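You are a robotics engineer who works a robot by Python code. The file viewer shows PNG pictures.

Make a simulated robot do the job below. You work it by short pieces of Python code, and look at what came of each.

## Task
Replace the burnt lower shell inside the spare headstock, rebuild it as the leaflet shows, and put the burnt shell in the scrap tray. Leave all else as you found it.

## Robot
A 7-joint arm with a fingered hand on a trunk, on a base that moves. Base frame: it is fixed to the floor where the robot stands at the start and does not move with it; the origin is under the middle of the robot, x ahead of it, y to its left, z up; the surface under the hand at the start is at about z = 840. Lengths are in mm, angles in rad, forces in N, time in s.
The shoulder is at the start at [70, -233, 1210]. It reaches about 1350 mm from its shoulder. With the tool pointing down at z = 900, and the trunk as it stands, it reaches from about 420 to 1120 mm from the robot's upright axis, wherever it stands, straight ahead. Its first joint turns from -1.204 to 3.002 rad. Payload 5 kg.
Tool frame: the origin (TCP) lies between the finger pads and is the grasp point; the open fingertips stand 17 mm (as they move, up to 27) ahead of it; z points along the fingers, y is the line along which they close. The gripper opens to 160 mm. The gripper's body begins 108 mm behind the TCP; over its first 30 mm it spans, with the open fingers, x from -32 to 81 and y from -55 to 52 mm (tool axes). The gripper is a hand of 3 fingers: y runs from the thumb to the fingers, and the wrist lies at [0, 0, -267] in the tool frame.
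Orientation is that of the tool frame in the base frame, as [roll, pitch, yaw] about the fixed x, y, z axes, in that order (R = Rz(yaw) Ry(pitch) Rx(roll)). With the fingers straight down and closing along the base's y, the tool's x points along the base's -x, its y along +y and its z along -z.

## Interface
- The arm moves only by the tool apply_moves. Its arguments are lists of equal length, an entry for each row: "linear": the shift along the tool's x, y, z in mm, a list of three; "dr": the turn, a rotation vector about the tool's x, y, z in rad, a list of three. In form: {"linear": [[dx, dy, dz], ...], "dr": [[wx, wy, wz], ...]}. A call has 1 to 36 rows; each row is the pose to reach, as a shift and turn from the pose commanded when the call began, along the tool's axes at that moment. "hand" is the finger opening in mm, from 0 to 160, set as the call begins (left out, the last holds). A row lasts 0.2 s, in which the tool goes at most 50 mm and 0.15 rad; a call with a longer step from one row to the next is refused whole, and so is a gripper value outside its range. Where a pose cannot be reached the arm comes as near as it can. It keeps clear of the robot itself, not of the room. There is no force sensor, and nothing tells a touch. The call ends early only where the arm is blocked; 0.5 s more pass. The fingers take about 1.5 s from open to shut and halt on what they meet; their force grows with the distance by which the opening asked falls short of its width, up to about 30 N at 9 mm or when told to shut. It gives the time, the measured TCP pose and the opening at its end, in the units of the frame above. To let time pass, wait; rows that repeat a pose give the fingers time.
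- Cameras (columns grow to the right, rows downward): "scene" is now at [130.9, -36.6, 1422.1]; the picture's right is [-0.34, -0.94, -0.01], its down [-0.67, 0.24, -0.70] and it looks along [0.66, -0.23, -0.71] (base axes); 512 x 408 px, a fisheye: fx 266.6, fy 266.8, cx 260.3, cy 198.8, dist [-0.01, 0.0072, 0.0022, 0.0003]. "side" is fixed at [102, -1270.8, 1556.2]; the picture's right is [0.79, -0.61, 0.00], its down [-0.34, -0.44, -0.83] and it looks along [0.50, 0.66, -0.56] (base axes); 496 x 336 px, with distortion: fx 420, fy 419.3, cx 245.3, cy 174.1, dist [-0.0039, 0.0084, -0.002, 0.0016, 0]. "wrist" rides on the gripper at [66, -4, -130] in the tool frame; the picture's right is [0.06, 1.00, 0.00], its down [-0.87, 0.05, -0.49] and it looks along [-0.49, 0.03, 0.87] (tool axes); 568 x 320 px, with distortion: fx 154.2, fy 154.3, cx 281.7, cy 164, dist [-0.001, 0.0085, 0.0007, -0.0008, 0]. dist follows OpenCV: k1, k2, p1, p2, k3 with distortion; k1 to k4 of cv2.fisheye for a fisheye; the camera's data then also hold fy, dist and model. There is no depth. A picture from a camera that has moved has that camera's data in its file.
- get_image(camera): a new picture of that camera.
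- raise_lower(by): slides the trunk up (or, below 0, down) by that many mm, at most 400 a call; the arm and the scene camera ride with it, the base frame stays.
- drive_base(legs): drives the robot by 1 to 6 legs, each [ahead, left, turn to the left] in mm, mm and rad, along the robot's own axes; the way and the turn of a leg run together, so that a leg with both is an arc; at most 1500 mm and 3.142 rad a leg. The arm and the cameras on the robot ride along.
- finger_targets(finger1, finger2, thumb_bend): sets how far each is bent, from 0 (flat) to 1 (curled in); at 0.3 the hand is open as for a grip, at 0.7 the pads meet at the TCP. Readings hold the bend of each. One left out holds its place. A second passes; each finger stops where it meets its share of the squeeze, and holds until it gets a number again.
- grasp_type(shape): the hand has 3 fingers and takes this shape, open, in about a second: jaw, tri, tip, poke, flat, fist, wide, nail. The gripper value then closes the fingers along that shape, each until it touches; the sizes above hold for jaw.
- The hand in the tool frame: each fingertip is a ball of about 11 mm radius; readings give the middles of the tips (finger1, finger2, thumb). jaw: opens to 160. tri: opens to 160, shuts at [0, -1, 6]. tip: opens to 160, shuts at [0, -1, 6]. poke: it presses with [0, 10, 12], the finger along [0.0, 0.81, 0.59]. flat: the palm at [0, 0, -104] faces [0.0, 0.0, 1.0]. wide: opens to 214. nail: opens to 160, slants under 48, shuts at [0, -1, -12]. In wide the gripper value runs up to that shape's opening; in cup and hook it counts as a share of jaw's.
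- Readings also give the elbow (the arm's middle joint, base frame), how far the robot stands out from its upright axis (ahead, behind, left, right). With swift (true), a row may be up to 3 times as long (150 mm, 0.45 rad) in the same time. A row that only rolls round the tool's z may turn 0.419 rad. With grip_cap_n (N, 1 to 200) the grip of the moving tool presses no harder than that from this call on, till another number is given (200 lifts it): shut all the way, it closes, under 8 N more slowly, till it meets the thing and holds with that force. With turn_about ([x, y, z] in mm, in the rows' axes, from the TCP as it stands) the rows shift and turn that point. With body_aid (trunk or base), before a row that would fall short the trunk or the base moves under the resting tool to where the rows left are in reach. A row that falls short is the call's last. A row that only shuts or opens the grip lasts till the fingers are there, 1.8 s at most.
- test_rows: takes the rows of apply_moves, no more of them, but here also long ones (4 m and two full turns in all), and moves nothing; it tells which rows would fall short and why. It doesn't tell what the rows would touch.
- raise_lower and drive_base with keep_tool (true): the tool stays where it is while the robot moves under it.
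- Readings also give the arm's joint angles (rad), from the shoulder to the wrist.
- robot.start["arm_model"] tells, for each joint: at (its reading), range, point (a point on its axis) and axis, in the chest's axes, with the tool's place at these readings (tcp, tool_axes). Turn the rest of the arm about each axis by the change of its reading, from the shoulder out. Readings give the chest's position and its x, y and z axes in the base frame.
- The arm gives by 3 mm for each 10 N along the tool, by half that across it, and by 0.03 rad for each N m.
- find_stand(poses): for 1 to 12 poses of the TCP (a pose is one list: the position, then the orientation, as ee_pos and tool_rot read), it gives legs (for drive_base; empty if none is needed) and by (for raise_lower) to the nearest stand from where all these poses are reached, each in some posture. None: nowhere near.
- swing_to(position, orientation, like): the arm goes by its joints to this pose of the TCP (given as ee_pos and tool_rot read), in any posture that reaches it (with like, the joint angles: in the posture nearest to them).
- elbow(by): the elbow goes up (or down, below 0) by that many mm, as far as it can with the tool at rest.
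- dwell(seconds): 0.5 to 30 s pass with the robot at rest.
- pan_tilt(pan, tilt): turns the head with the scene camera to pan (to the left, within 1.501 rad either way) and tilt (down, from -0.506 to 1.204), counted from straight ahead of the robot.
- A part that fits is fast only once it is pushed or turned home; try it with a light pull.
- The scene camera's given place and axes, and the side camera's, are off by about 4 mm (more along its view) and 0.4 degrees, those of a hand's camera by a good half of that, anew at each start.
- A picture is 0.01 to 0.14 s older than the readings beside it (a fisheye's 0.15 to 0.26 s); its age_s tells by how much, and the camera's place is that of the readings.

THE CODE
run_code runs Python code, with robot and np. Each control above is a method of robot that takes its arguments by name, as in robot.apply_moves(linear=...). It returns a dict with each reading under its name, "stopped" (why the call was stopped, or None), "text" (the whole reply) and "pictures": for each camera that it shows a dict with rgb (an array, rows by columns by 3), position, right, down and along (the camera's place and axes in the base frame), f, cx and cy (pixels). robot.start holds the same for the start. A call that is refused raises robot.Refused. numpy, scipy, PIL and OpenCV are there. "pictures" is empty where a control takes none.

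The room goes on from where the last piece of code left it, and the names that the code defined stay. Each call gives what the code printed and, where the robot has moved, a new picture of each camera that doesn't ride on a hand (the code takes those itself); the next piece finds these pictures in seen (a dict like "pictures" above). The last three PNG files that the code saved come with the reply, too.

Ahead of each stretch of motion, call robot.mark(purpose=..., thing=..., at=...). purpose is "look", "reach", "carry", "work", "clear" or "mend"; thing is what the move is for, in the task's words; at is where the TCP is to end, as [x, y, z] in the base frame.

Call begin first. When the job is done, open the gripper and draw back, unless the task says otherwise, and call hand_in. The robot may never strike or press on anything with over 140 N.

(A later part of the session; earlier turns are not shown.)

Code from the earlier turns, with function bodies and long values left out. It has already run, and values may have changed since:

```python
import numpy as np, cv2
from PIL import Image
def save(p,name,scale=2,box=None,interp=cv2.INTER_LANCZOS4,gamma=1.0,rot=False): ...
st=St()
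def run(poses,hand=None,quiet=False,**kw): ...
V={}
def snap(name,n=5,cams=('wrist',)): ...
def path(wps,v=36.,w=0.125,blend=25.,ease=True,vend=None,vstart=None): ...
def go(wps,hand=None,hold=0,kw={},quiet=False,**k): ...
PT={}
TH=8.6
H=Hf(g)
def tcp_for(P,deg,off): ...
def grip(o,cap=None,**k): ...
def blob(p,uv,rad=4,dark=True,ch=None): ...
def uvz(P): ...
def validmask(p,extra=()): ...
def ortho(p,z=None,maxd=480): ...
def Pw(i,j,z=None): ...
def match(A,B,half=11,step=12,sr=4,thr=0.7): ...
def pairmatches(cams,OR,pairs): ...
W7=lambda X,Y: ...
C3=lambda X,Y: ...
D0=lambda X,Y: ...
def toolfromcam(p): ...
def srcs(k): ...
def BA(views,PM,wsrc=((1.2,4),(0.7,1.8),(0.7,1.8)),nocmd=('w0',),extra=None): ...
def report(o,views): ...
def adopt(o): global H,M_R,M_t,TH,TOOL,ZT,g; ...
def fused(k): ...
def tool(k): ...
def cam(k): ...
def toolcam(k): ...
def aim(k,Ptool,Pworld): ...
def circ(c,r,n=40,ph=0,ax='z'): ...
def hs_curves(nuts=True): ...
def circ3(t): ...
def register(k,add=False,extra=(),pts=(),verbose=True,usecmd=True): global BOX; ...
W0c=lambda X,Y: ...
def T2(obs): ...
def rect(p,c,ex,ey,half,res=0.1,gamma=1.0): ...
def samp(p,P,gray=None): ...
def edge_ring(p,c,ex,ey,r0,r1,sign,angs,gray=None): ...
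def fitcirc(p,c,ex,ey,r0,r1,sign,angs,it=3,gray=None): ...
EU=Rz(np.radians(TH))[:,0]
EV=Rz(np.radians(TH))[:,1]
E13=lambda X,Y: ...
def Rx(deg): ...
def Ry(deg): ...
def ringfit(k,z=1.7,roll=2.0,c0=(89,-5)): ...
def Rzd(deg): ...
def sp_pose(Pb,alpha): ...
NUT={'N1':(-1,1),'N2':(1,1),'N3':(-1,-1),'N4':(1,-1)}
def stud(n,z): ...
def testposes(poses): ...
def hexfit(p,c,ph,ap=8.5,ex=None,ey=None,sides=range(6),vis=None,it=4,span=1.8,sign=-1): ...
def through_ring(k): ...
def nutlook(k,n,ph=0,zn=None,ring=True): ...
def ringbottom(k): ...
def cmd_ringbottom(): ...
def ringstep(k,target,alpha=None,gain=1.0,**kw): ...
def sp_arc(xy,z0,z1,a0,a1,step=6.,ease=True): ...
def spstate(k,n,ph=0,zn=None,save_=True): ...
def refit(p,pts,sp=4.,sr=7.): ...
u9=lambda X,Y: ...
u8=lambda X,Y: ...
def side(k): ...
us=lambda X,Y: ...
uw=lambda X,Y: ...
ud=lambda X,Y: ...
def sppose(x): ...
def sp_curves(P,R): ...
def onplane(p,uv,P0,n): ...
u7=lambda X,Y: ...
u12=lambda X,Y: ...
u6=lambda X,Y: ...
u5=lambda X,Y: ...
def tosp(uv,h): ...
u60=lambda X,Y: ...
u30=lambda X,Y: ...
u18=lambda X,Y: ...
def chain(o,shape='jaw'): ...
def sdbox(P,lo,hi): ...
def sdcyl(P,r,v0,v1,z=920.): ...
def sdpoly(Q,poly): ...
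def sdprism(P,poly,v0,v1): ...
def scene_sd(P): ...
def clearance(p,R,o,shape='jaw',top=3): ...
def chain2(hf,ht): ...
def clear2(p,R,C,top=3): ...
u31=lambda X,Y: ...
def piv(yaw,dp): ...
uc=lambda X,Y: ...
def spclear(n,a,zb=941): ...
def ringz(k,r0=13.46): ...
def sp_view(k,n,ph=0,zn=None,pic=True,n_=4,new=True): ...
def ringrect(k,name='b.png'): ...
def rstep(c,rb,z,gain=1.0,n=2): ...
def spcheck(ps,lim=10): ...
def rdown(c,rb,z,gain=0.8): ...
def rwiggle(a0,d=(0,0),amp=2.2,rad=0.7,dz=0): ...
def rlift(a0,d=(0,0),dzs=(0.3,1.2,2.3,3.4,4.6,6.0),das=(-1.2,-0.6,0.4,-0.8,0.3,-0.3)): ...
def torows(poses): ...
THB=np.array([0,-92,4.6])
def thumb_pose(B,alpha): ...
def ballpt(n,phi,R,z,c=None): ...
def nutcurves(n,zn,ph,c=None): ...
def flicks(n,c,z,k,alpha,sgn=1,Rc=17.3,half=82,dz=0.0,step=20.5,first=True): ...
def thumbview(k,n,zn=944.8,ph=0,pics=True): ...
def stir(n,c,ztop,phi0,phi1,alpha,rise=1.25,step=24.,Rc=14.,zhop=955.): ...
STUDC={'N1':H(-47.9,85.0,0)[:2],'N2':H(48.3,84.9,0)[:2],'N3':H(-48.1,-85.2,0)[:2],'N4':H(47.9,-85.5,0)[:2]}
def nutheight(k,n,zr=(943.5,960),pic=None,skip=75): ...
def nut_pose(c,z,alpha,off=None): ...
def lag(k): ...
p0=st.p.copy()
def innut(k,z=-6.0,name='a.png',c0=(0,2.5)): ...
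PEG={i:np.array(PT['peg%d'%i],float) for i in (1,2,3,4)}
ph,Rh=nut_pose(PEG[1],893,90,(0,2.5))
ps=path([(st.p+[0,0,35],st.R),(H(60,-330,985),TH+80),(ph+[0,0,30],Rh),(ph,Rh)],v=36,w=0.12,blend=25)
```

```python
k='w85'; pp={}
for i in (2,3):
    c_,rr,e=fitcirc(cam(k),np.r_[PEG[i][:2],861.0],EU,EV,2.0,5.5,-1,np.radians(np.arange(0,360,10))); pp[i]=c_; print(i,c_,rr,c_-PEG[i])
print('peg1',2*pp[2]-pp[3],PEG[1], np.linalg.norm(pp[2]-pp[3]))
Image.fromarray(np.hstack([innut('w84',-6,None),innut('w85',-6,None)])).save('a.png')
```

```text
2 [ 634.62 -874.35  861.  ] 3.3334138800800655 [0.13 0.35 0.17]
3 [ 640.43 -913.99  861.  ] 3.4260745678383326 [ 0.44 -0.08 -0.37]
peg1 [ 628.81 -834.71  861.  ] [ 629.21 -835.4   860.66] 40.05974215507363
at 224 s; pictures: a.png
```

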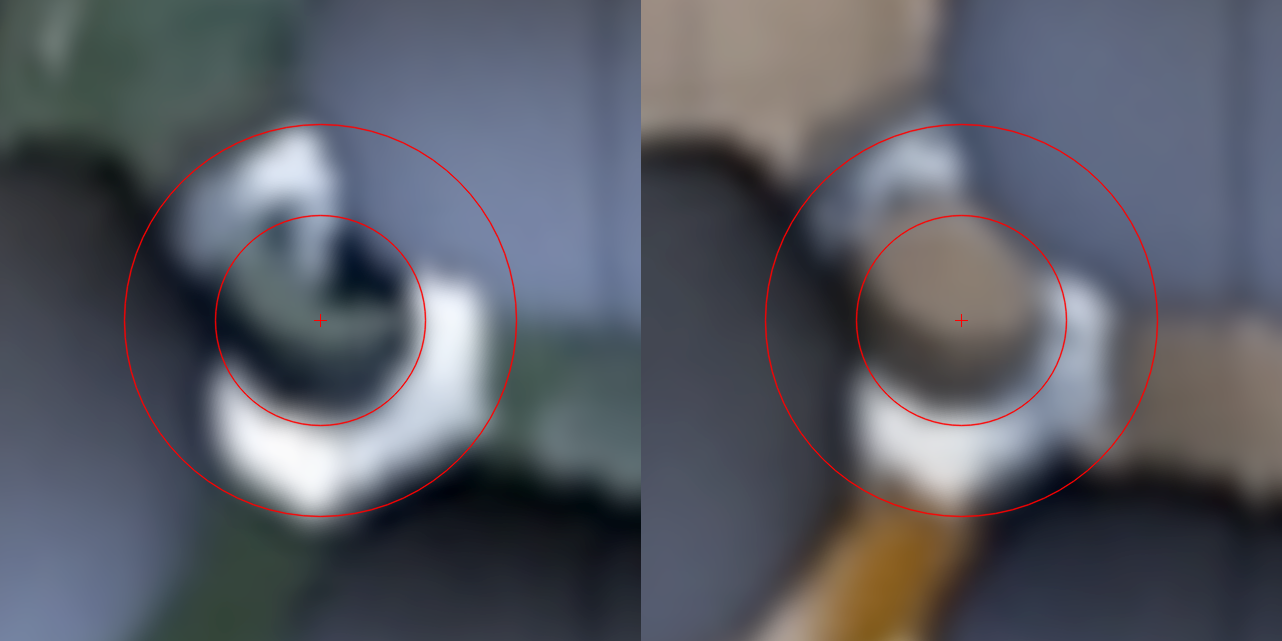

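```python
PEG[1]=np.array([629.0,-835.0,861]); PEG[2]=np.array([634.6,-874.5,861]); PEG[3]=np.array([640.3,-914.0,861]); PEG[4]=np.array([646.0,-953.4,861])
off=(0.2,1.2)
ph,Rh=nut_pose(PEG[1],866,90,off); ph=ph-lag('w85')*[0.8,0.8,0.3]
r=go([(ph,Rh)],v=14)
snap('w86',4,cams=('wrist','side')); register('w86')
def pegview(k,P,z=-5.5,c0=(0,1.5),name='a.png',rp=3.4):
    im=innut(k,z,None,c0); pt,Rt=tool(k); tc=toolcam(k); Q=(circ(P,rp)-pt)@Rt; print('peg top in tool',(Rt.T@(P-pt)).round(2))
    o=tc['position']; X=o+(Q-o)*((z-o[2])/(Q[:,2]-o[2]))[:,None]; n=im.shape[0]//2
    cv2.polylines(im,[np.round(np.c_[n+(X[:,1]-c0[1])/0.05,n-(X[:,0]-c0[0])/0.05]).astype(np.int32)],False,(0,255,255),1,cv2.LINE_AA)
    if name: Image.fromarray(im).save(name)
    return im
pegview('w86',PEG[1]);
```

```text
t 224.9 stop None pos [ 627.9 -836.4  866.3] psi 98.47 err [-0.89 -0.71 -0.02] rot mrad [-3.8  5.1 -0.2] open 1.8 tips [[14.0, 11.0, -12.1], [-15.1, 10.6, -12.5], [0.6, -14.9, -12.7]] q [ 1.43  1.1  -1.99  1.11 -1.05  0.16 -1.64]
w86 matches 230 corr [ 1.33  0.63 -0.04 -0.05 -1.26 -0.53] res px 0.57 actual-cmd [1.04 0.55 0.21] [-2.5  2.1 -0.2]
peg top in tool [-0.27  0.78  5.53]
at 225 s; pictures: scene, side, a.png
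```

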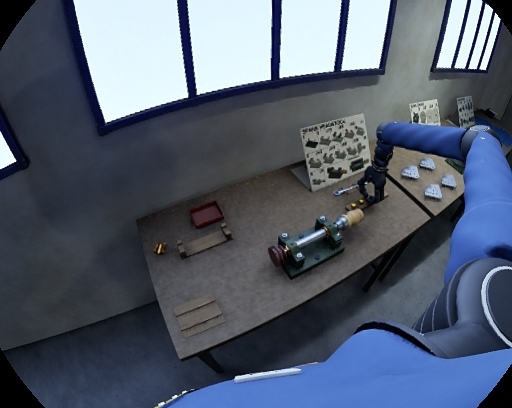

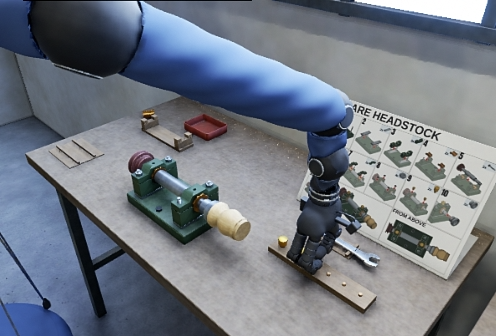

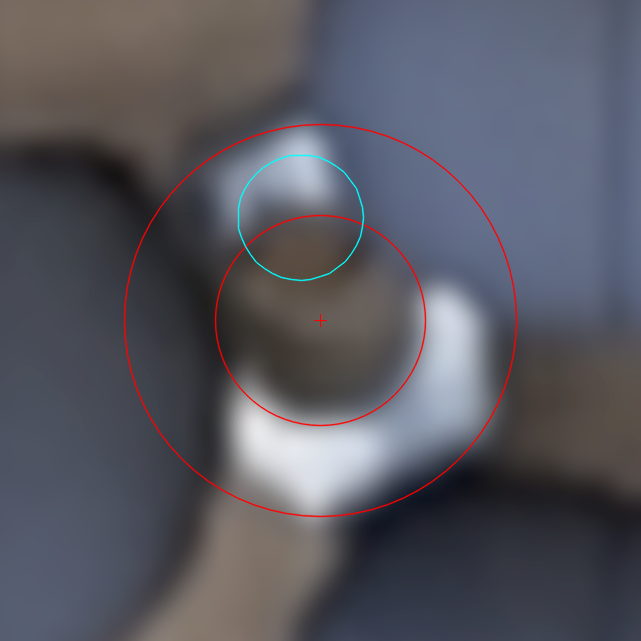

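```python
p=st.p+[0,0,858.6-tool('w86')[0][2]]-0.3*st.R[:,0]
r=go([(p,st.R)],v=3.5,quiet=True)
snap('w87',3,cams=('wrist',)); register('w87'); i1=pegview('w87',PEG[1],name=None)
NUTREST={1:(st.p.copy(),st.R.copy())}
robot.mark(purpose="clear",thing="near front nut",at=list(map(float,p+[0,0,12])))
r=run([(p,st.R),(p+[0,0,1],st.R),(p+[0,0,8],st.R),(p+[0,0,20],st.R)],hand=18,grip_cap_n=10)
snap('w88',3,cams=('wrist','side')); register('w88')
Image.fromarray(i1).save('a.png'); save(V['w88'],'b.png',8,(230,100,340,205))
```

```text
w87 matches 216 corr [ 1.03  0.81 -0.18  0.77 -0.67  0.07] res px 0.31 actual-cmd [ 0.94  0.2  -0.57] [-2.1  1.7 -0.1]
peg top in tool [-0.28  0.66 -3.18]
t 228.3 stop None pos [ 628.7 -835.2  878.9] psi 98.47 err [-0.04  0.19  0.51] rot mrad [-3.5  3.1 -0.2] open 16.8 tips [[14.6, 20.0, -10.7], [-14.8, 20.6, -10.9], [-0.2, -20.9, -12.6]] q [ 1.46  1.1  -2.01  1.13 -1.05  0.17 -1.63]
w88 matches 238 corr [ 0.86  0.22 -1.29 -0.42 -1.52  0.26] res px 0.29 actual-cmd [ 0.82  0.07 -1.73] [-3.2 -0.  -0.4]
at 228 s; pictures: scene, side, a.png, b.png
```

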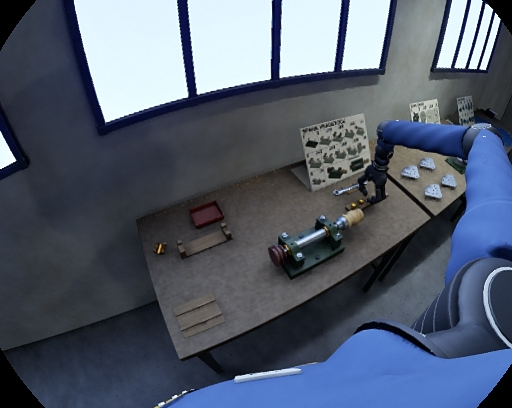

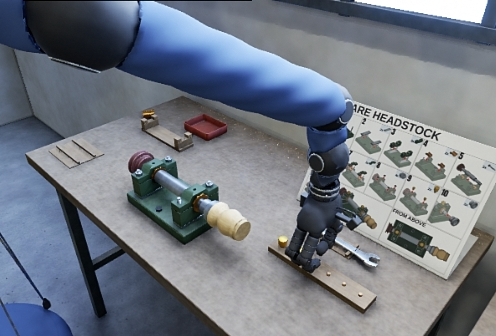

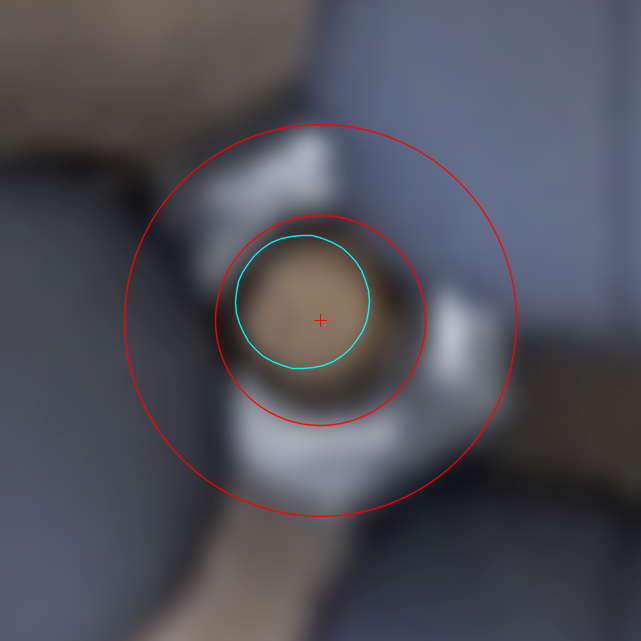

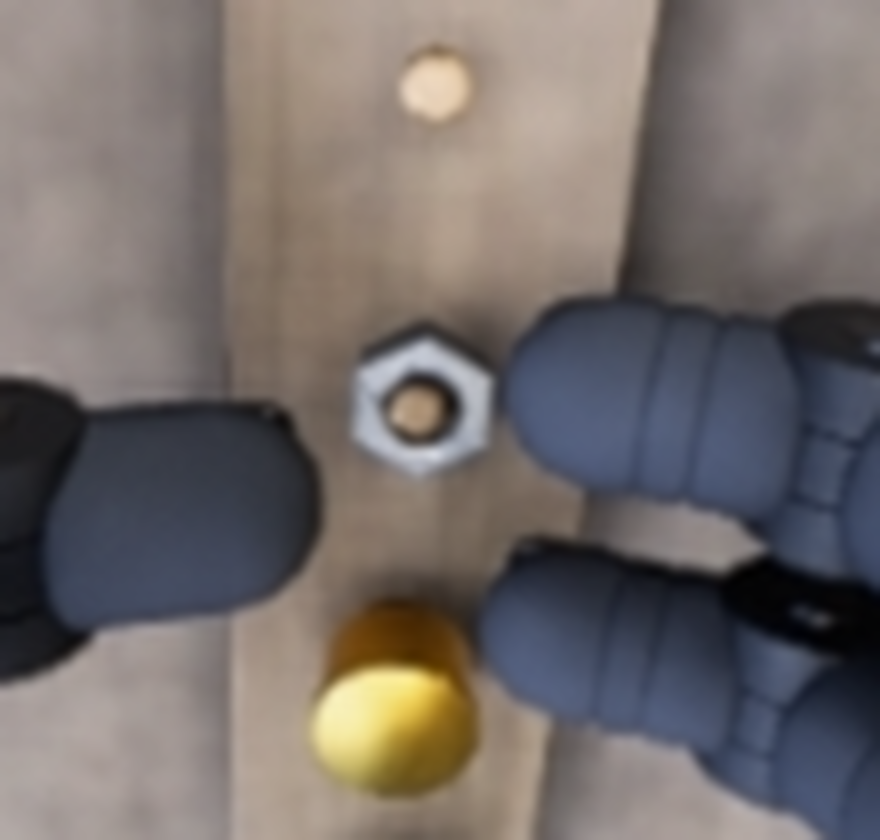

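```python
def stir(n,c,ztop,phi0,phi1,alpha,rise=1.5,step=27.,Rc=14.,zhop=955.,zmax=949.6):
    hump=0 if NUT[n][0]<0 else 180
    m=int(np.ceil(abs(phi1-phi0)/step)); B=[]
    for a in np.linspace(phi0,phi1,m+1)[1:]:
        z0=max(min(ztop+rise*(a-phi0)/360,zmax)+2.4,947.)
        w=np.clip((65-abs((a-hump+180)%360-180))/50,0,1); h=max(0,zhop-z0)
        B.append(ballpt(n,a,Rc+w*min(1,h/4),z0+w*h,c))
    return [thumb_pose(b,alpha) for b in B]
def chk(ps,o,shape='jaw',lim=10):
    w=min((clearance(p,R,o,shape,1)[0],i) for i,(p,R) in enumerate(ps))
    if w[0][0]<lim: print('closest',w)
c=STUDC['N1']; al=30
ph,Rh=thumb_pose(ballpt('N1',215,25,951,c),al)
robot.mark(purpose="reach",thing="near rear nut",at=list(map(float,ph)))
r=go([(st.p+[0,0,55],st.R)],v=36,vend=[1.0],vstart=[0.7],quiet=True)
ps=path([(H(20,-280,1010),TH+70),(ph+[0,-20,55],Rh),(ph,Rh)],v=42,w=0.12,blend=30,vstart=[0.8],vend=[0.6,0.3,0.15])
chk(ps,160); print(len(ps))
r=run(ps,hand=160)
i1=thumbview('w89','N1'); save(V['w89'],'a.png',2)
sp=stir('N1',c,944.6,232,285+1440,al)
print(len(sp)); 
for j in (0,5,10): print(clearance(*sp[j],160,'jaw',3))
```

```text
closest ((4.3, 'cap1', [0.0, -92.0, 12.0]), 17)
18
t 233.1 stop None pos [ 357.  -323.2  956.1] psi 38.42 err [0.14 0.17 0.5 ] rot mrad [-4.4  2.9 -1. ] open 160.2 tips [[15.3, 91.3, 6.2], [-15.2, 91.3, 5.6], [0.6, -91.8, 5.2]] q [ 1.5   0.95 -2.    2.38 -1.26 -0.38  0.7 ]
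w89 ball [-69.8  70.8 952.4] R 26.1 phi 213 cmd [-68.4  70.7 951. ] thumb [0.6, -91.8, 5.2]
56
[(-3.7, 'cap1', [0.0, -92.0, 17.0]), (20.9, 'flange', [0.0, -91.0, 5.0]), (27.2, 'spindle', [0.0, -91.0, 5.0])]
[(1.7, 'cap1', [0.0, -92.0, 17.0]), (11.5, 'flange', [0.0, -91.0, 5.0]), (19.3, 'pulley', [0.0, -91.0, 5.0])]
[(-2.2, 'cap1', [0.0, -92.0, 17.0]), (31.1, 'flange', [0.0, -91.0, 5.0]), (35.6, 'pulley', [0.0, -91.0, 5.0])]
at 233 s; pictures: scene, side, a.png
```

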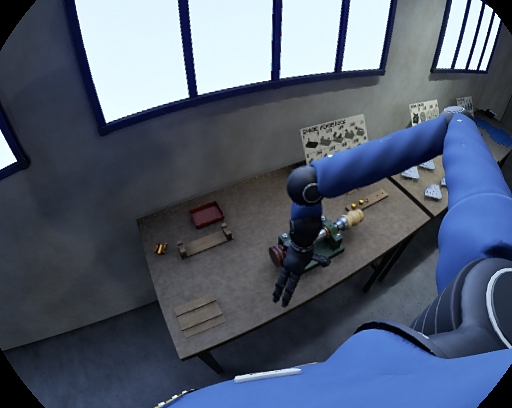

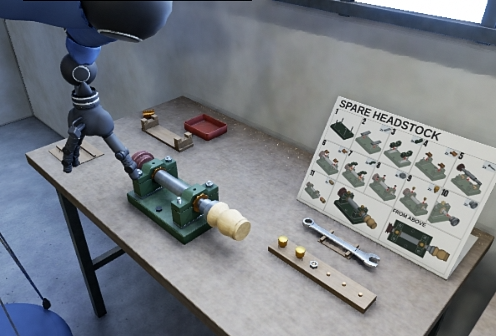

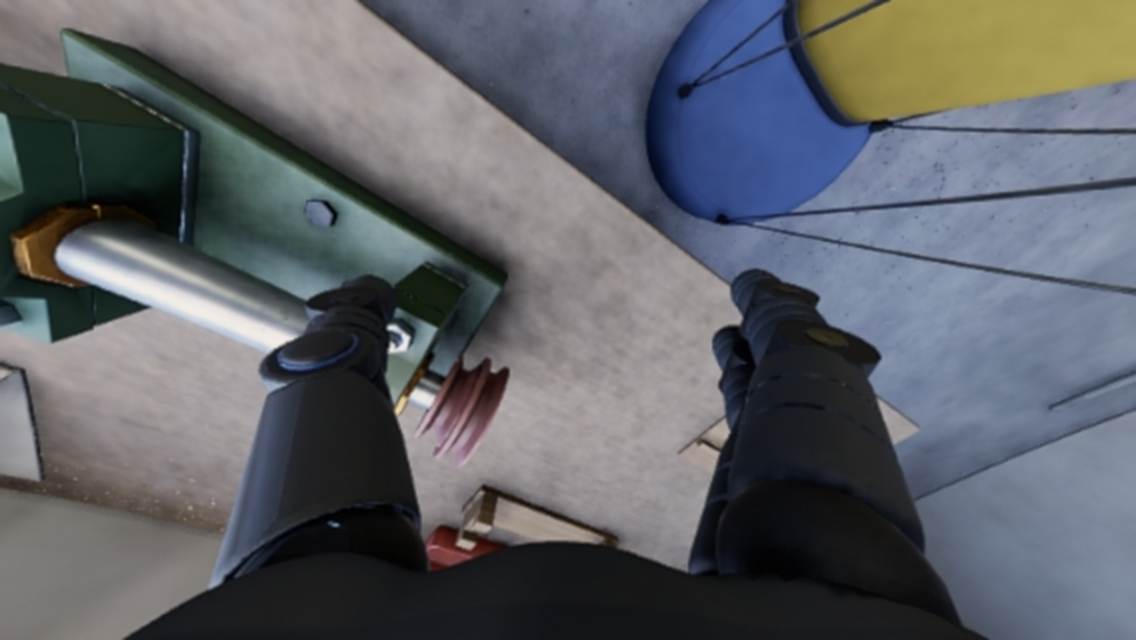

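```python
c=STUDC['N1']+0.6*EU[:2]
sp=[thumb_pose(ballpt('N1',222,19,948.5,c),al)]+stir('N1',c,944.6,222,285+1440,al)
robot.mark(purpose="work",thing="spin the near rear nut off its stud",at=list(map(float,sp[-1][0])))
h=int(round((285+720-222)/((285+1440-222)/(len(sp)-1))))
r=run(sp[:h+1])
i1=thumbview('w90','N1'); print(nutheight('w90','N1',pic='a.png'))
r=run(sp[h+1:])
i2=thumbview('w91','N1'); print(nutheight('w91','N1',pic='b.png'))
```

```text
t 239.6 stop None pos [ 381.8 -319.5  955.9] psi 38.25 err [ 1.69 -0.17  1.06] rot mrad [-5.2 -4.1 -4. ] open 160.2 tips [[15.3, 91.3, 6.2], [-15.2, 91.3, 5.6], [0.3, -92.8, 5.5]] q [ 1.51  0.93 -1.99  2.33 -1.25 -0.35  0.69]
w90 ball [-44.2  70.6 952.4] R 15.0 phi 285 cmd [-44.8  71.2 950.2] thumb [0.3, -92.8, 5.5]
(np.float64(945.9), np.float64(20.0), 90.2)
t 245.4 stop None pos [ 383.8 -307.9  962.9] psi 42.52 err [ 2.63 11.02  6.3 ] rot mrad [ -0.6 -29.5  70.8] open 157.2 tips [[15.3, 91.3, 6.2], [-15.2, 91.3, 5.6], [0.9, -77.5, 8.1]] q [ 1.51  0.93 -1.98  2.35 -1.25 -0.37  0.63]
w91 ball [-35.1  86.2 961.1] R 12.9 phi 5 cmd [-43.7  71.5 952. ] thumb [0.9, -77.5, 8.1]
(np.float64(945.1), np.float64(22.0), 85.5)
at 245 s; pictures: scene, side, a.png, b.png
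```

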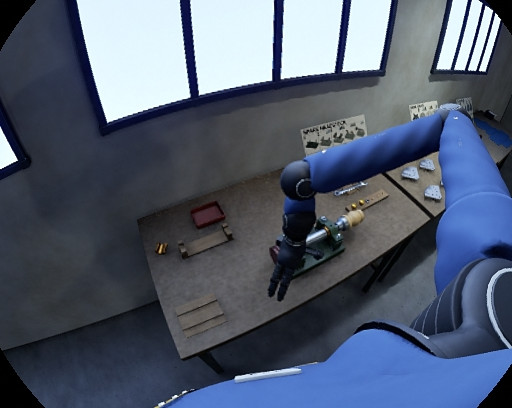

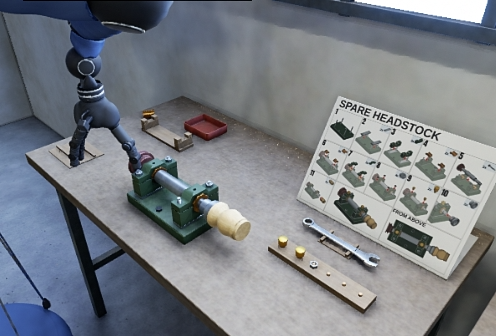

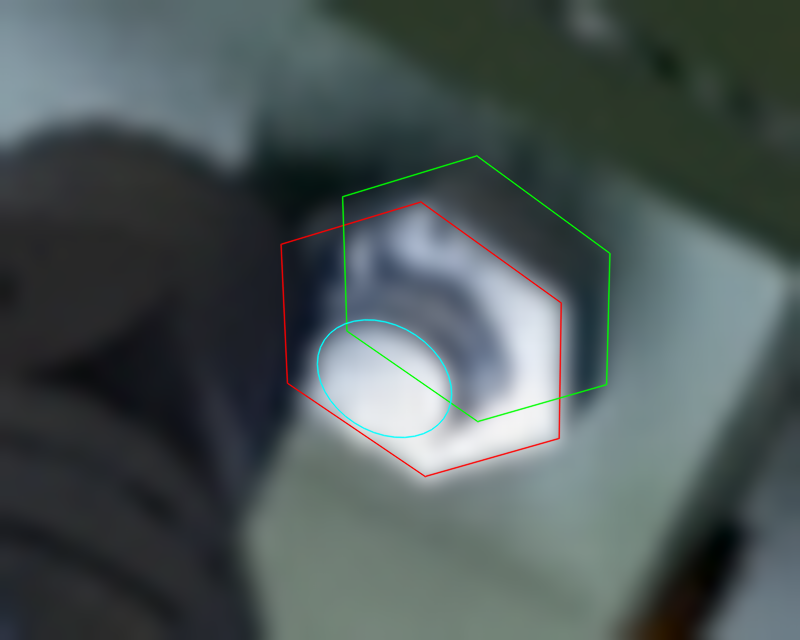

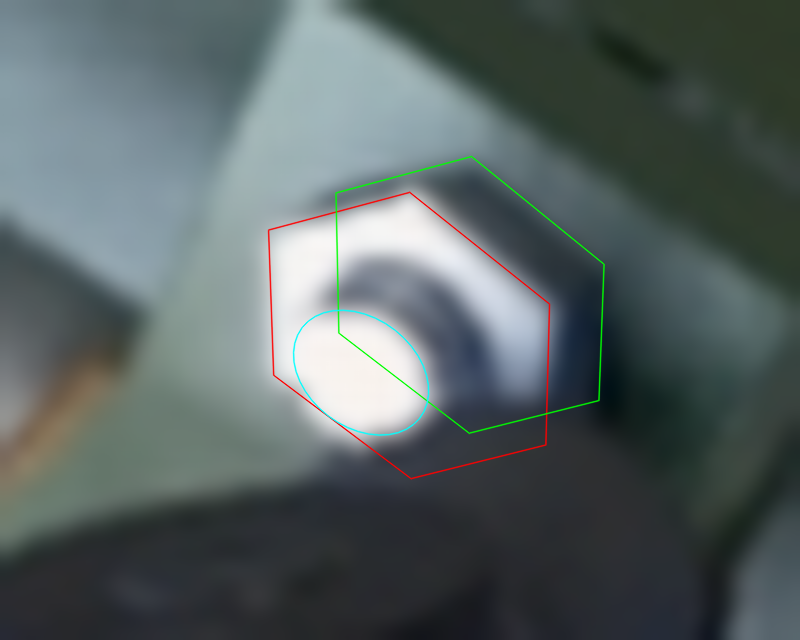

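```python
save(V['w91'],'a.png',8,(150,110,260,200),gamma=0.6); save(V['w91_side'],'b.png',20,(115,145,160,185),gamma=0.6)
b0=st.p+st.R@THB
B=[b0+(H(-43,99,958)-b0)*t for t in (0.35,0.7,1.0)]+[H(-43,102,963),H(-45,103,972)]
robot.mark(purpose="mend",thing="thumb caught behind the near rear stud",at=list(map(float,thumb_pose(B[-1],al)[0])))
r=run([thumb_pose(b,al) for b in B])
i2=thumbview('w92','N1'); print(nutheight('w92','N1',pic='c.png'))
```

```text
t 247.0 stop None pos [ 377.9 -287.3  976.5] psi 38.48 err [ 2.69  0.64 -0.1 ] rot mrad [ 1.4  2.4 -0. ] open 159.5 tips [[15.3, 91.3, 6.2], [-15.2, 91.3, 5.6], [0.3, -91.9, 4.9]] q [ 1.54  0.87 -1.97  2.37 -1.28 -0.32  0.79]
w92 ball [-44.8 103.3 971.8] R 18.5 phi 80 cmd [-45. 103. 972.] thumb [0.3, -91.9, 4.9]
(np.float64(945.9), np.float64(18.0), 63.8)
at 247 s; pictures: scene, side, a.png, b.png, c.png
```

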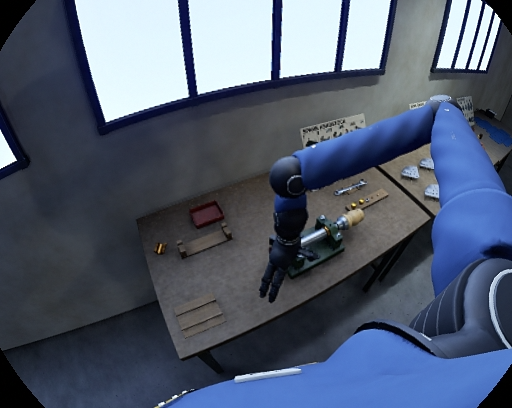

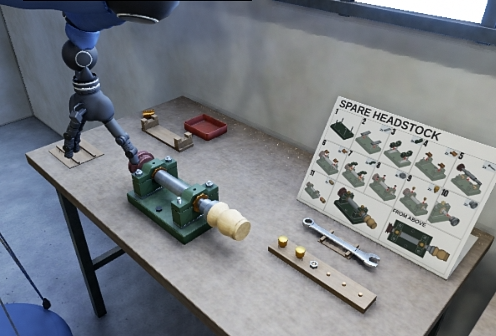

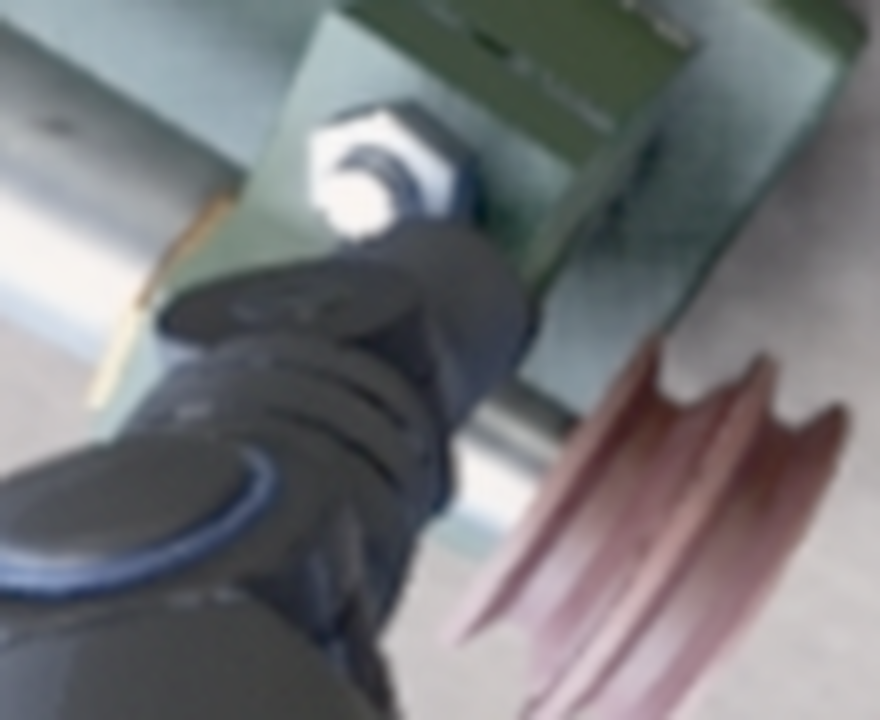

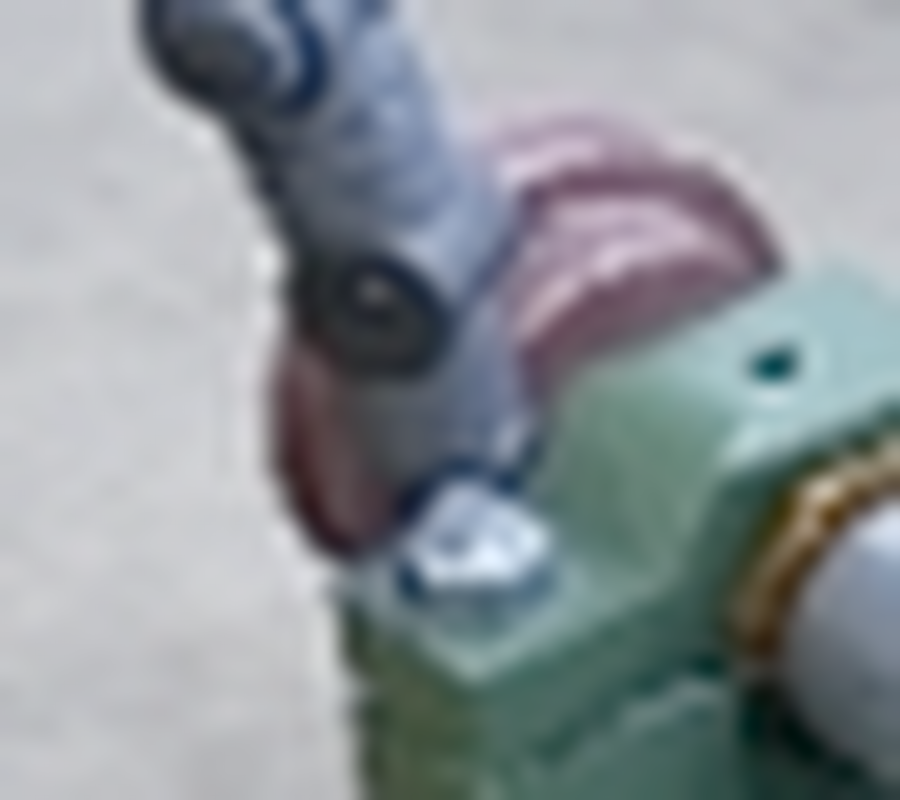

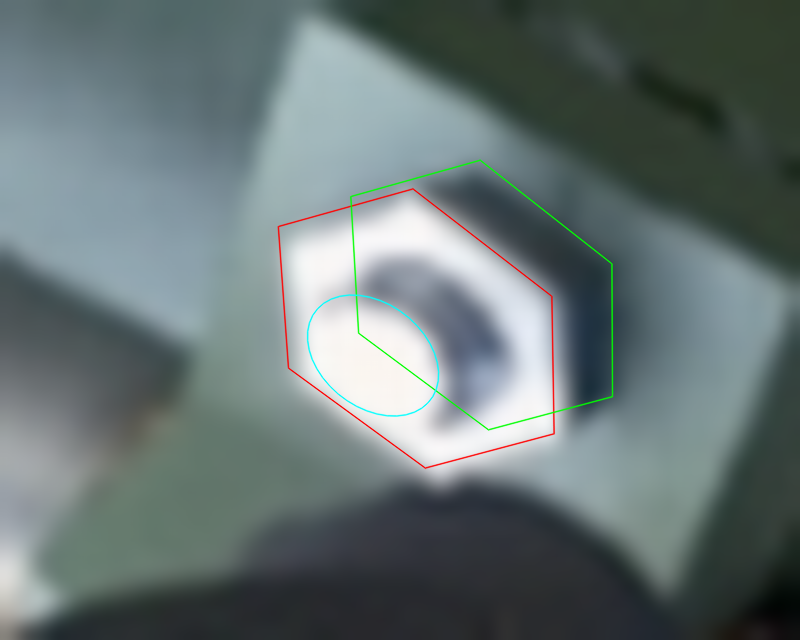

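```python
def strokes(n,c,k,alpha,sgn=1,z=948.0,Rc=14.5,half=115,m=9,last_view=True):
    out=180 if NUT[n][0]<0 else 0; B=[]
    for i in range(k):
        B+=[ballpt(n,out-sgn*half,17.0,z+0.7,c)]+[ballpt(n,out+sgn*a,Rc,z,c) for a in np.linspace(-half,half,m+1)[1:]]
        B+=[ballpt(n,out+sgn*(half+1),22.5,z+2.5,c)]
        if i<k-1 or not last_view: B+=[ballpt(n,out+sgn*a,R,z+3.5,c) for a,R in ((70,27),(0,28),(-70,27),(-half-1,23.5))]
        else: B+=[ballpt(n,out+sgn*a,R,z+3.5,c) for a,R in ((75,26.5),(25,26),(-20,24))]
    return [thumb_pose(b,alpha) for b in B]
def restroke(n,c,alpha,sgn=1,z=948.0,half=115):
    out=180 if NUT[n][0]<0 else 0
    return [thumb_pose(ballpt(n,out+sgn*a,R,z+3.5,c),alpha) for a,R in ((-70,27),(-half-1,23.5))]
al=-90; c=STUDC['N1']+0.3*EU[:2]
b1=ballpt('N1',64,23.5,951.5,c)
robot.mark(purpose="reach",thing="near rear nut",at=list(map(float,thumb_pose(b1,al)[0])))
b0=st.p+st.R@THB; n=15
ps=[]
for i,t in enumerate(np.cumsum([0.4,0.8]+[1]*13+[0.7,0.3])/15.2):
    b=b0+(b1-b0)*t; b[2]=b0[2]+12*np.sin(np.pi*t)+(b1[2]-b0[2])*max(0,(t-0.6)/0.4)**1.5
    ps.append(thumb_pose(b,30-120*t))
chk(ps,160)
r=run(ps)
i1=thumbview('w93','N1')
```

```text
closest ((2.8, 'cap1', [0.0, -92.0, 14.0]), 16)
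t 250.8 stop None pos [ 531.1 -342.2  956.8] psi -81.62 err [ 0.49 -0.03  0.7 ] rot mrad [ 7.8  1.8 -1.8] open 159.5 tips [[15.3, 91.3, 6.2], [-15.2, 91.3, 5.6], [0.3, -91.9, 4.9]] q [ 1.52  0.89 -1.92  2.01 -1.23 -0.19  2.52]
w93 ball [-37.1 106.4 951.1] R 24.0 phi 63 cmd [-37.3 106.1 951.5] thumb [0.3, -91.9, 4.9]
at 251 s; pictures: scene, side
```

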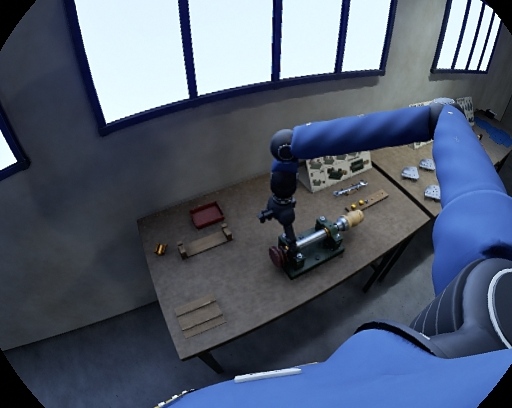

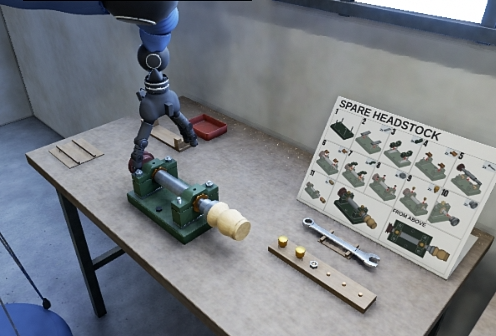

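```python
c=STUDC['N1']
sp=strokes('N1',c,2,al,z=947.8); print(len(sp))
robot.mark(purpose="work",thing="spin the near rear nut off its stud",at=list(map(float,sp[-1][0])))
r=run(sp)
i1=thumbview('w94','N1'); print(nutheight('w94','N1',pic='a.png'))
```

```text
29
t 257.1 stop None pos [ 499.8 -359.9  956.5] psi -81.62 err [ 0.08 -0.07  0.6 ] rot mrad [ 5.8  1.5 -1.8] open 159.9 tips [[15.1, 91.2, 7.5], [-15.2, 91.3, 5.6], [0.3, -91.9, 4.9]] q [ 1.53  0.95 -1.93  2.08 -1.23 -0.21  2.52]
w94 ball [-70.2  93.4 951.6] R 23.7 phi 160 cmd [-70.5  93.2 951.3] thumb [0.3, -91.9, 4.9]
(np.float64(945.5), np.float64(8.0), 57.9)
at 257 s; pictures: scene, side, a.png
```

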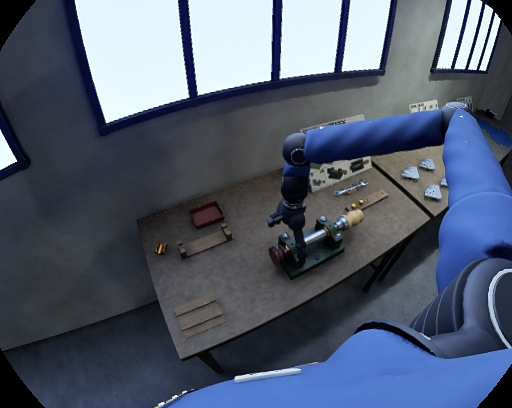

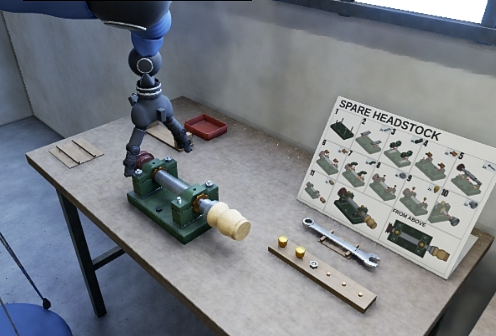

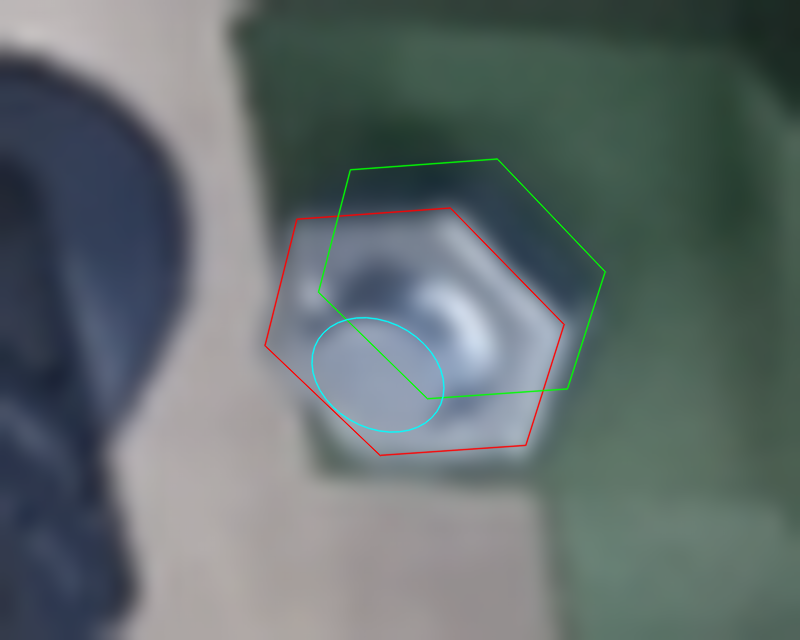

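```python
r=run([thumb_pose(ballpt('N1',a,R,z,c),al) for a,R,z in ((150,21,949),(150,16,947.5),(153,14,947),(158,14,947),(158,14,947))])
i1=thumbview('w95','N1'); print(nutheight('w95','N1'))
r=run([thumb_pose(ballpt('N1',a,14,947,c),al) for a in (165,172,178,178)])
i2=thumbview('w96','N1'); print(nutheight('w96','N1'))
r=run([thumb_pose(ballpt('N1',a,14,947,c),al) for a in (185,192,198,198)])
i3=thumbview('w97','N1'); print(nutheight('w97','N1'))
Image.fromarray(np.hstack([i1,i2,i3])).save('a.png')
```

```text
t 258.5 stop None pos [ 509.  -361.9  951.4] psi -81.85 err [-0.63 -0.55 -0.2 ] rot mrad [ 4.3  5.3 -5.8] open 159.7 tips [[15.1, 91.2, 7.5], [-15.2, 91.3, 5.6], [0.0, -93.9, 3.8]] q [ 1.52  0.94 -1.93  2.05 -1.23 -0.2   2.51]
w95 ball [-62.1  91.3 948.1] R 15.5 phi 156 cmd [-60.9  90.2 947. ] thumb [0.0, -93.9, 3.8]
(np.float64(945.5), np.float64(6.0), 51.4)
t 259.4 stop None pos [ 507.1 -365.9  952.2] psi -81.97 err [-2.23  0.3   0.6 ] rot mrad [ 2.   7.  -7.8] open 160.0 tips [[15.1, 91.2, 7.5], [-15.2, 91.3, 5.6], [0.1, -92.9, 4.5]] q [ 1.52  0.94 -1.93  2.05 -1.23 -0.2   2.5 ]
w96 ball [-63.8  86.8 948.5] R 16.0 phi 174 cmd [-61.9  85.5 947. ] thumb [0.1, -92.9, 4.5]
(np.float64(945.3), np.float64(24.0), 58.7)
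t 260.7 stop None pos [ 509.3 -371.5  952.8] psi -81.51 err [-1.41 -0.64  1.2 ] rot mrad [-0.4  9.6  0.2] open 160.0 tips [[15.1, 91.2, 7.5], [-15.2, 91.3, 5.6], [0.1, -92.9, 4.5]] q [ 1.52  0.95 -1.93  2.04 -1.23 -0.2   2.49]
w97 ball [-63.4  81.1 947.8] R 15.9 phi 195 cmd [-61.2  80.7 947. ] thumb [0.1, -92.9, 4.5]
(np.float64(945.3), np.float64(44.0), 55.7)
at 261 s; pictures: scene, side, a.png
```

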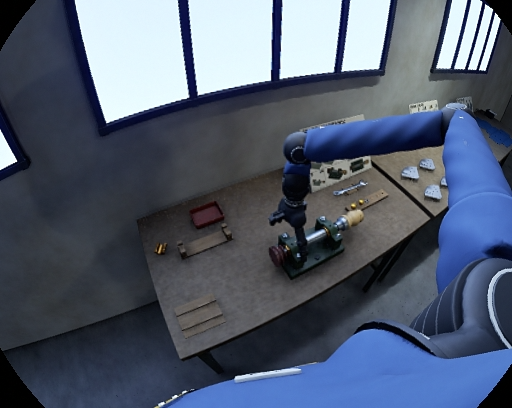

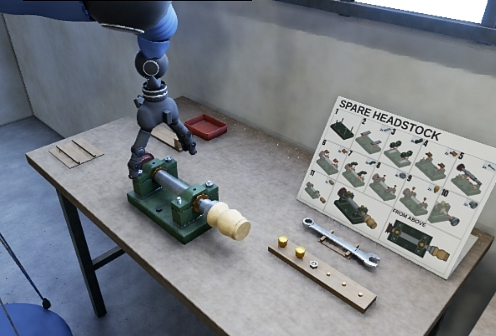

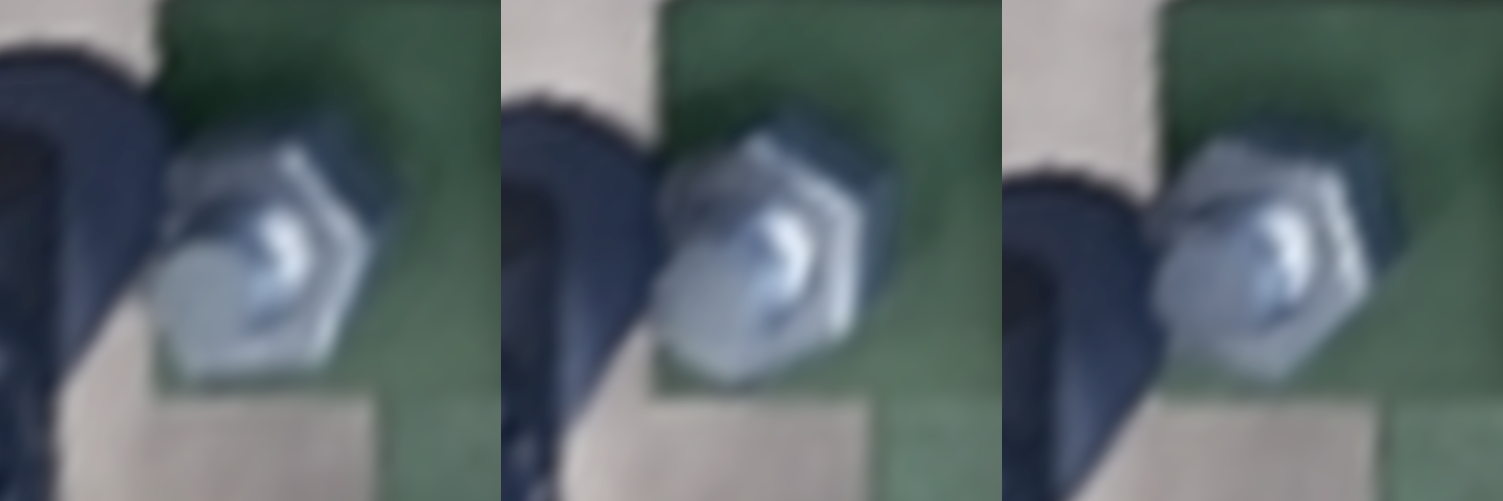

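```python
def hopround(n,c,a0,a1,alpha,sgn=1,z=947.2,Rc=14.,step=19.,zh=963.):
    """a: angle travelled from the hump side (0) in the driving sense; contact for 70..295 of each round"""
    hump=0 if NUT[n][0]<0 else 180; B=[]
    m=int(np.ceil(225/step))
    one=[(25,17,zh),(52,21,z+8),(66,19.5,z+1.5)]+[(a,Rc,z) for a in np.linspace(70,295,m+1)]+[(303,19,z+4),(335,17,zh)]
    for k in range(12):
        for a,R,zz in one:
            if a0+3<a+360*k<a1-3: B.append(ballpt(n,hump+sgn*a,R,zz,c))
    B.append(ballpt(n,hump+sgn*a1,Rc,z,c))
    return [thumb_pose(b,alpha) for b in B]
sp=hopround('N1',c,198,720+160,al); print(len(sp))
r=run(sp)
i1=thumbview('w98','N1'); print(nutheight('w98','N1',pic='a.png'))
```

```text
35
t 268.2 stop None pos [ 508.7 -360.9  952.5] psi -81.51 err [-0.82  0.93  0.7 ] rot mrad [1.9 0.9 0.2] open 160.0 tips [[15.1, 91.2, 7.5], [-15.2, 91.3, 5.6], [0.4, -95.8, 3.0]] q [ 1.52  0.94 -1.93  2.05 -1.23 -0.21  2.51]
w98 ball [-61.8  91.  948.1] R 15.0 phi 157 cmd [-61.1  89.8 947.2] thumb [0.4, -95.8, 3.0]
(np.float64(947.1), np.float64(32.0), 63.9)
at 268 s; pictures: scene, side, a.png
```

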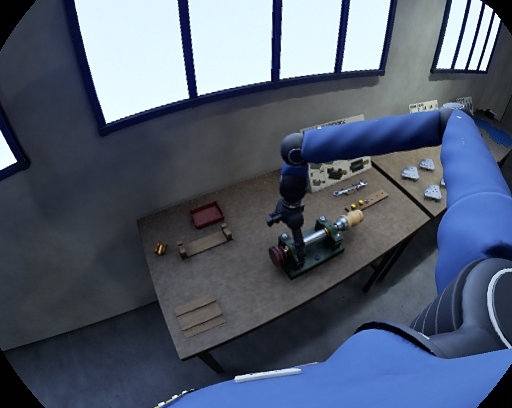

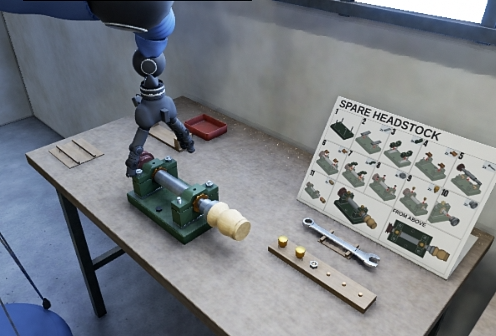

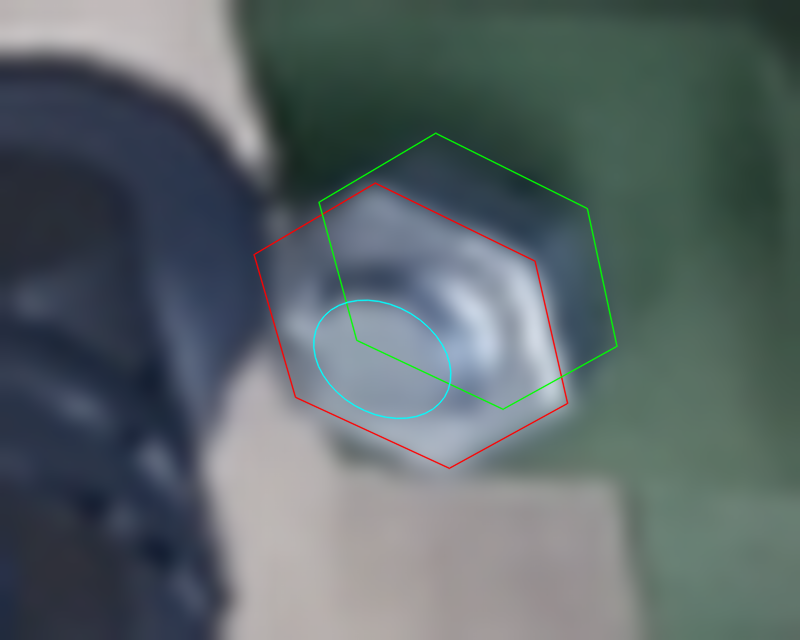

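```python
sp=hopround('N1',c,160,720+160,al,z=947.6); r=run(sp)
i1=thumbview('w99','N1'); print(nutheight('w99','N1',pic='a.png'))
sp=hopround('N1',c,160,360+160,al,z=948.0); r=run(sp)
i1=thumbview('w100','N1'); print(nutheight('w100','N1',pic='b.png'))
```

```text
t 276.6 stop None pos [ 507.6 -361.6  953.4] psi -81.79 err [-1.92  0.23  1.2 ] rot mrad [ 3.3  5.1 -4.8] open 158.4 tips [[15.1, 91.2, 7.5], [-15.2, 91.3, 5.6], [-0.5, -92.9, 3.6]] q [ 1.53  0.94 -1.93  2.06 -1.23 -0.2   2.52]
w99 ball [-62.9  91.2 948.6] R 16.2 phi 158 cmd [-61.1  89.8 947.6] thumb [-0.5, -92.9, 3.6]
(np.float64(948.5), np.float64(58.0), 52.2)
t 280.9 stop None pos [ 508.4 -360.6  953. ] psi -81.79 err [-1.12  1.23  0.4 ] rot mrad [ 1.5  3.8 -4.8] open 160.1 tips [[15.1, 91.2, 7.5], [-15.2, 91.3, 5.6], [0.2, -96.9, 3.2]] q [ 1.51  0.94 -1.93  2.05 -1.23 -0.21  2.51]
w100 ball [-61.8  90.5 948.2] R 14.8 phi 158 cmd [-61.1  89.8 948. ] thumb [0.2, -96.9, 3.2]
(np.float64(949.7), np.float64(42.0), 51.5)
at 281 s; pictures: scene, side, a.png, b.png
```

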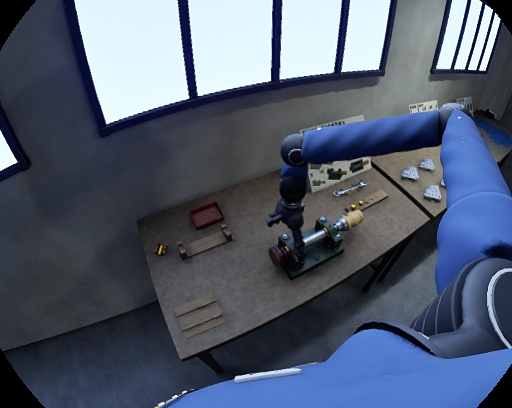

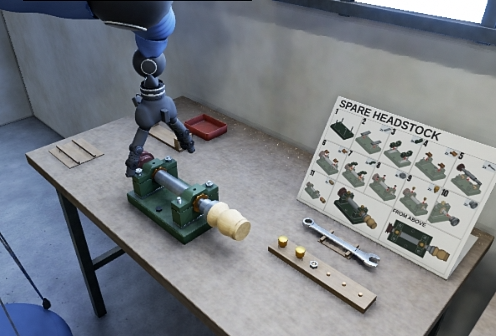

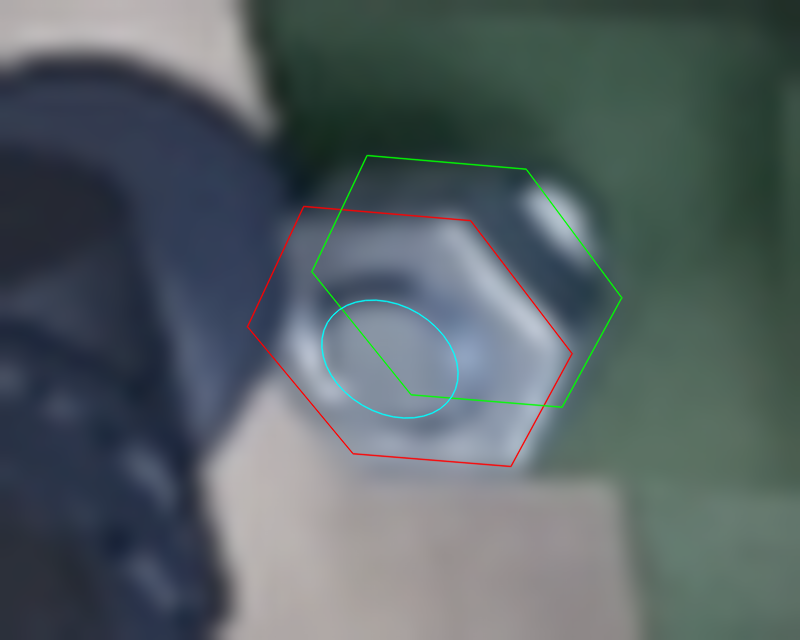

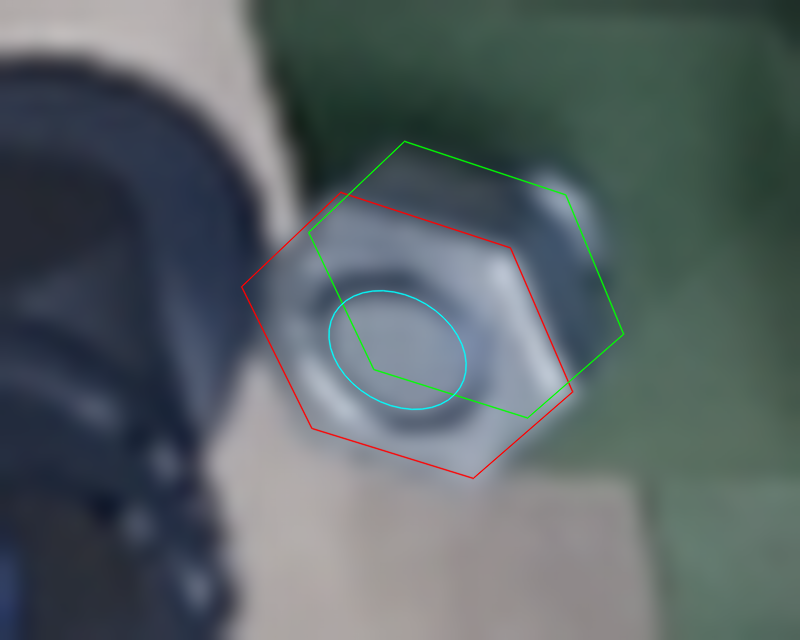

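```python
sp=hopround('N1',c,160,295,al,z=948.2)+[thumb_pose(ballpt('N1',a,R,z,c),al) for a,R,z in ((300,20,953),(300,24,966),(295,24,984))]
r=run(sp,quiet=True)
NOFF=np.array([0,3.0,0])
ph,Rh=nut_pose(STUDC['N1'],958,28)
robot.mark(purpose="reach",thing="near rear nut",at=list(map(float,nut_pose(STUDC['N1'],942,28)[0])))
ps=path([(ph+[0,0,28],TH+13),(ph,Rh)],v=30,w=0.148,blend=20,vstart=[0.7])
r=run(ps,hand=20)
snap('w101',4,cams=('wrist','side')); register('w101')
print(nutheight('w101','N1',pic='a.png')); save(V['w101'],'b.png',5,(200,100,370,220))
```

```text
t 287.3 stop None pos [ 433.6 -380.2  957.9] psi 36.47 err [-0.43  0.4  -0.1 ] rot mrad [-0.5  3.4 -0.1] open 20.2 tips [[14.7, 19.7, -11.9], [-15.2, 19.4, -12.5], [0.0, -22.2, -12.5]] q [ 1.58  1.02 -2.04  2.21 -1.19 -0.27  0.5 ]
w101 matches 105 corr [-0.16 -0.1   0.9  -0.62  0.51  0.35] res px 0.35 actual-cmd [-0.5   0.22  0.57] [-1.4  4.9  0.9]
(np.float64(952.3), np.float64(54.0), 112.8)
at 287 s; pictures: scene, side, a.png, b.png
```

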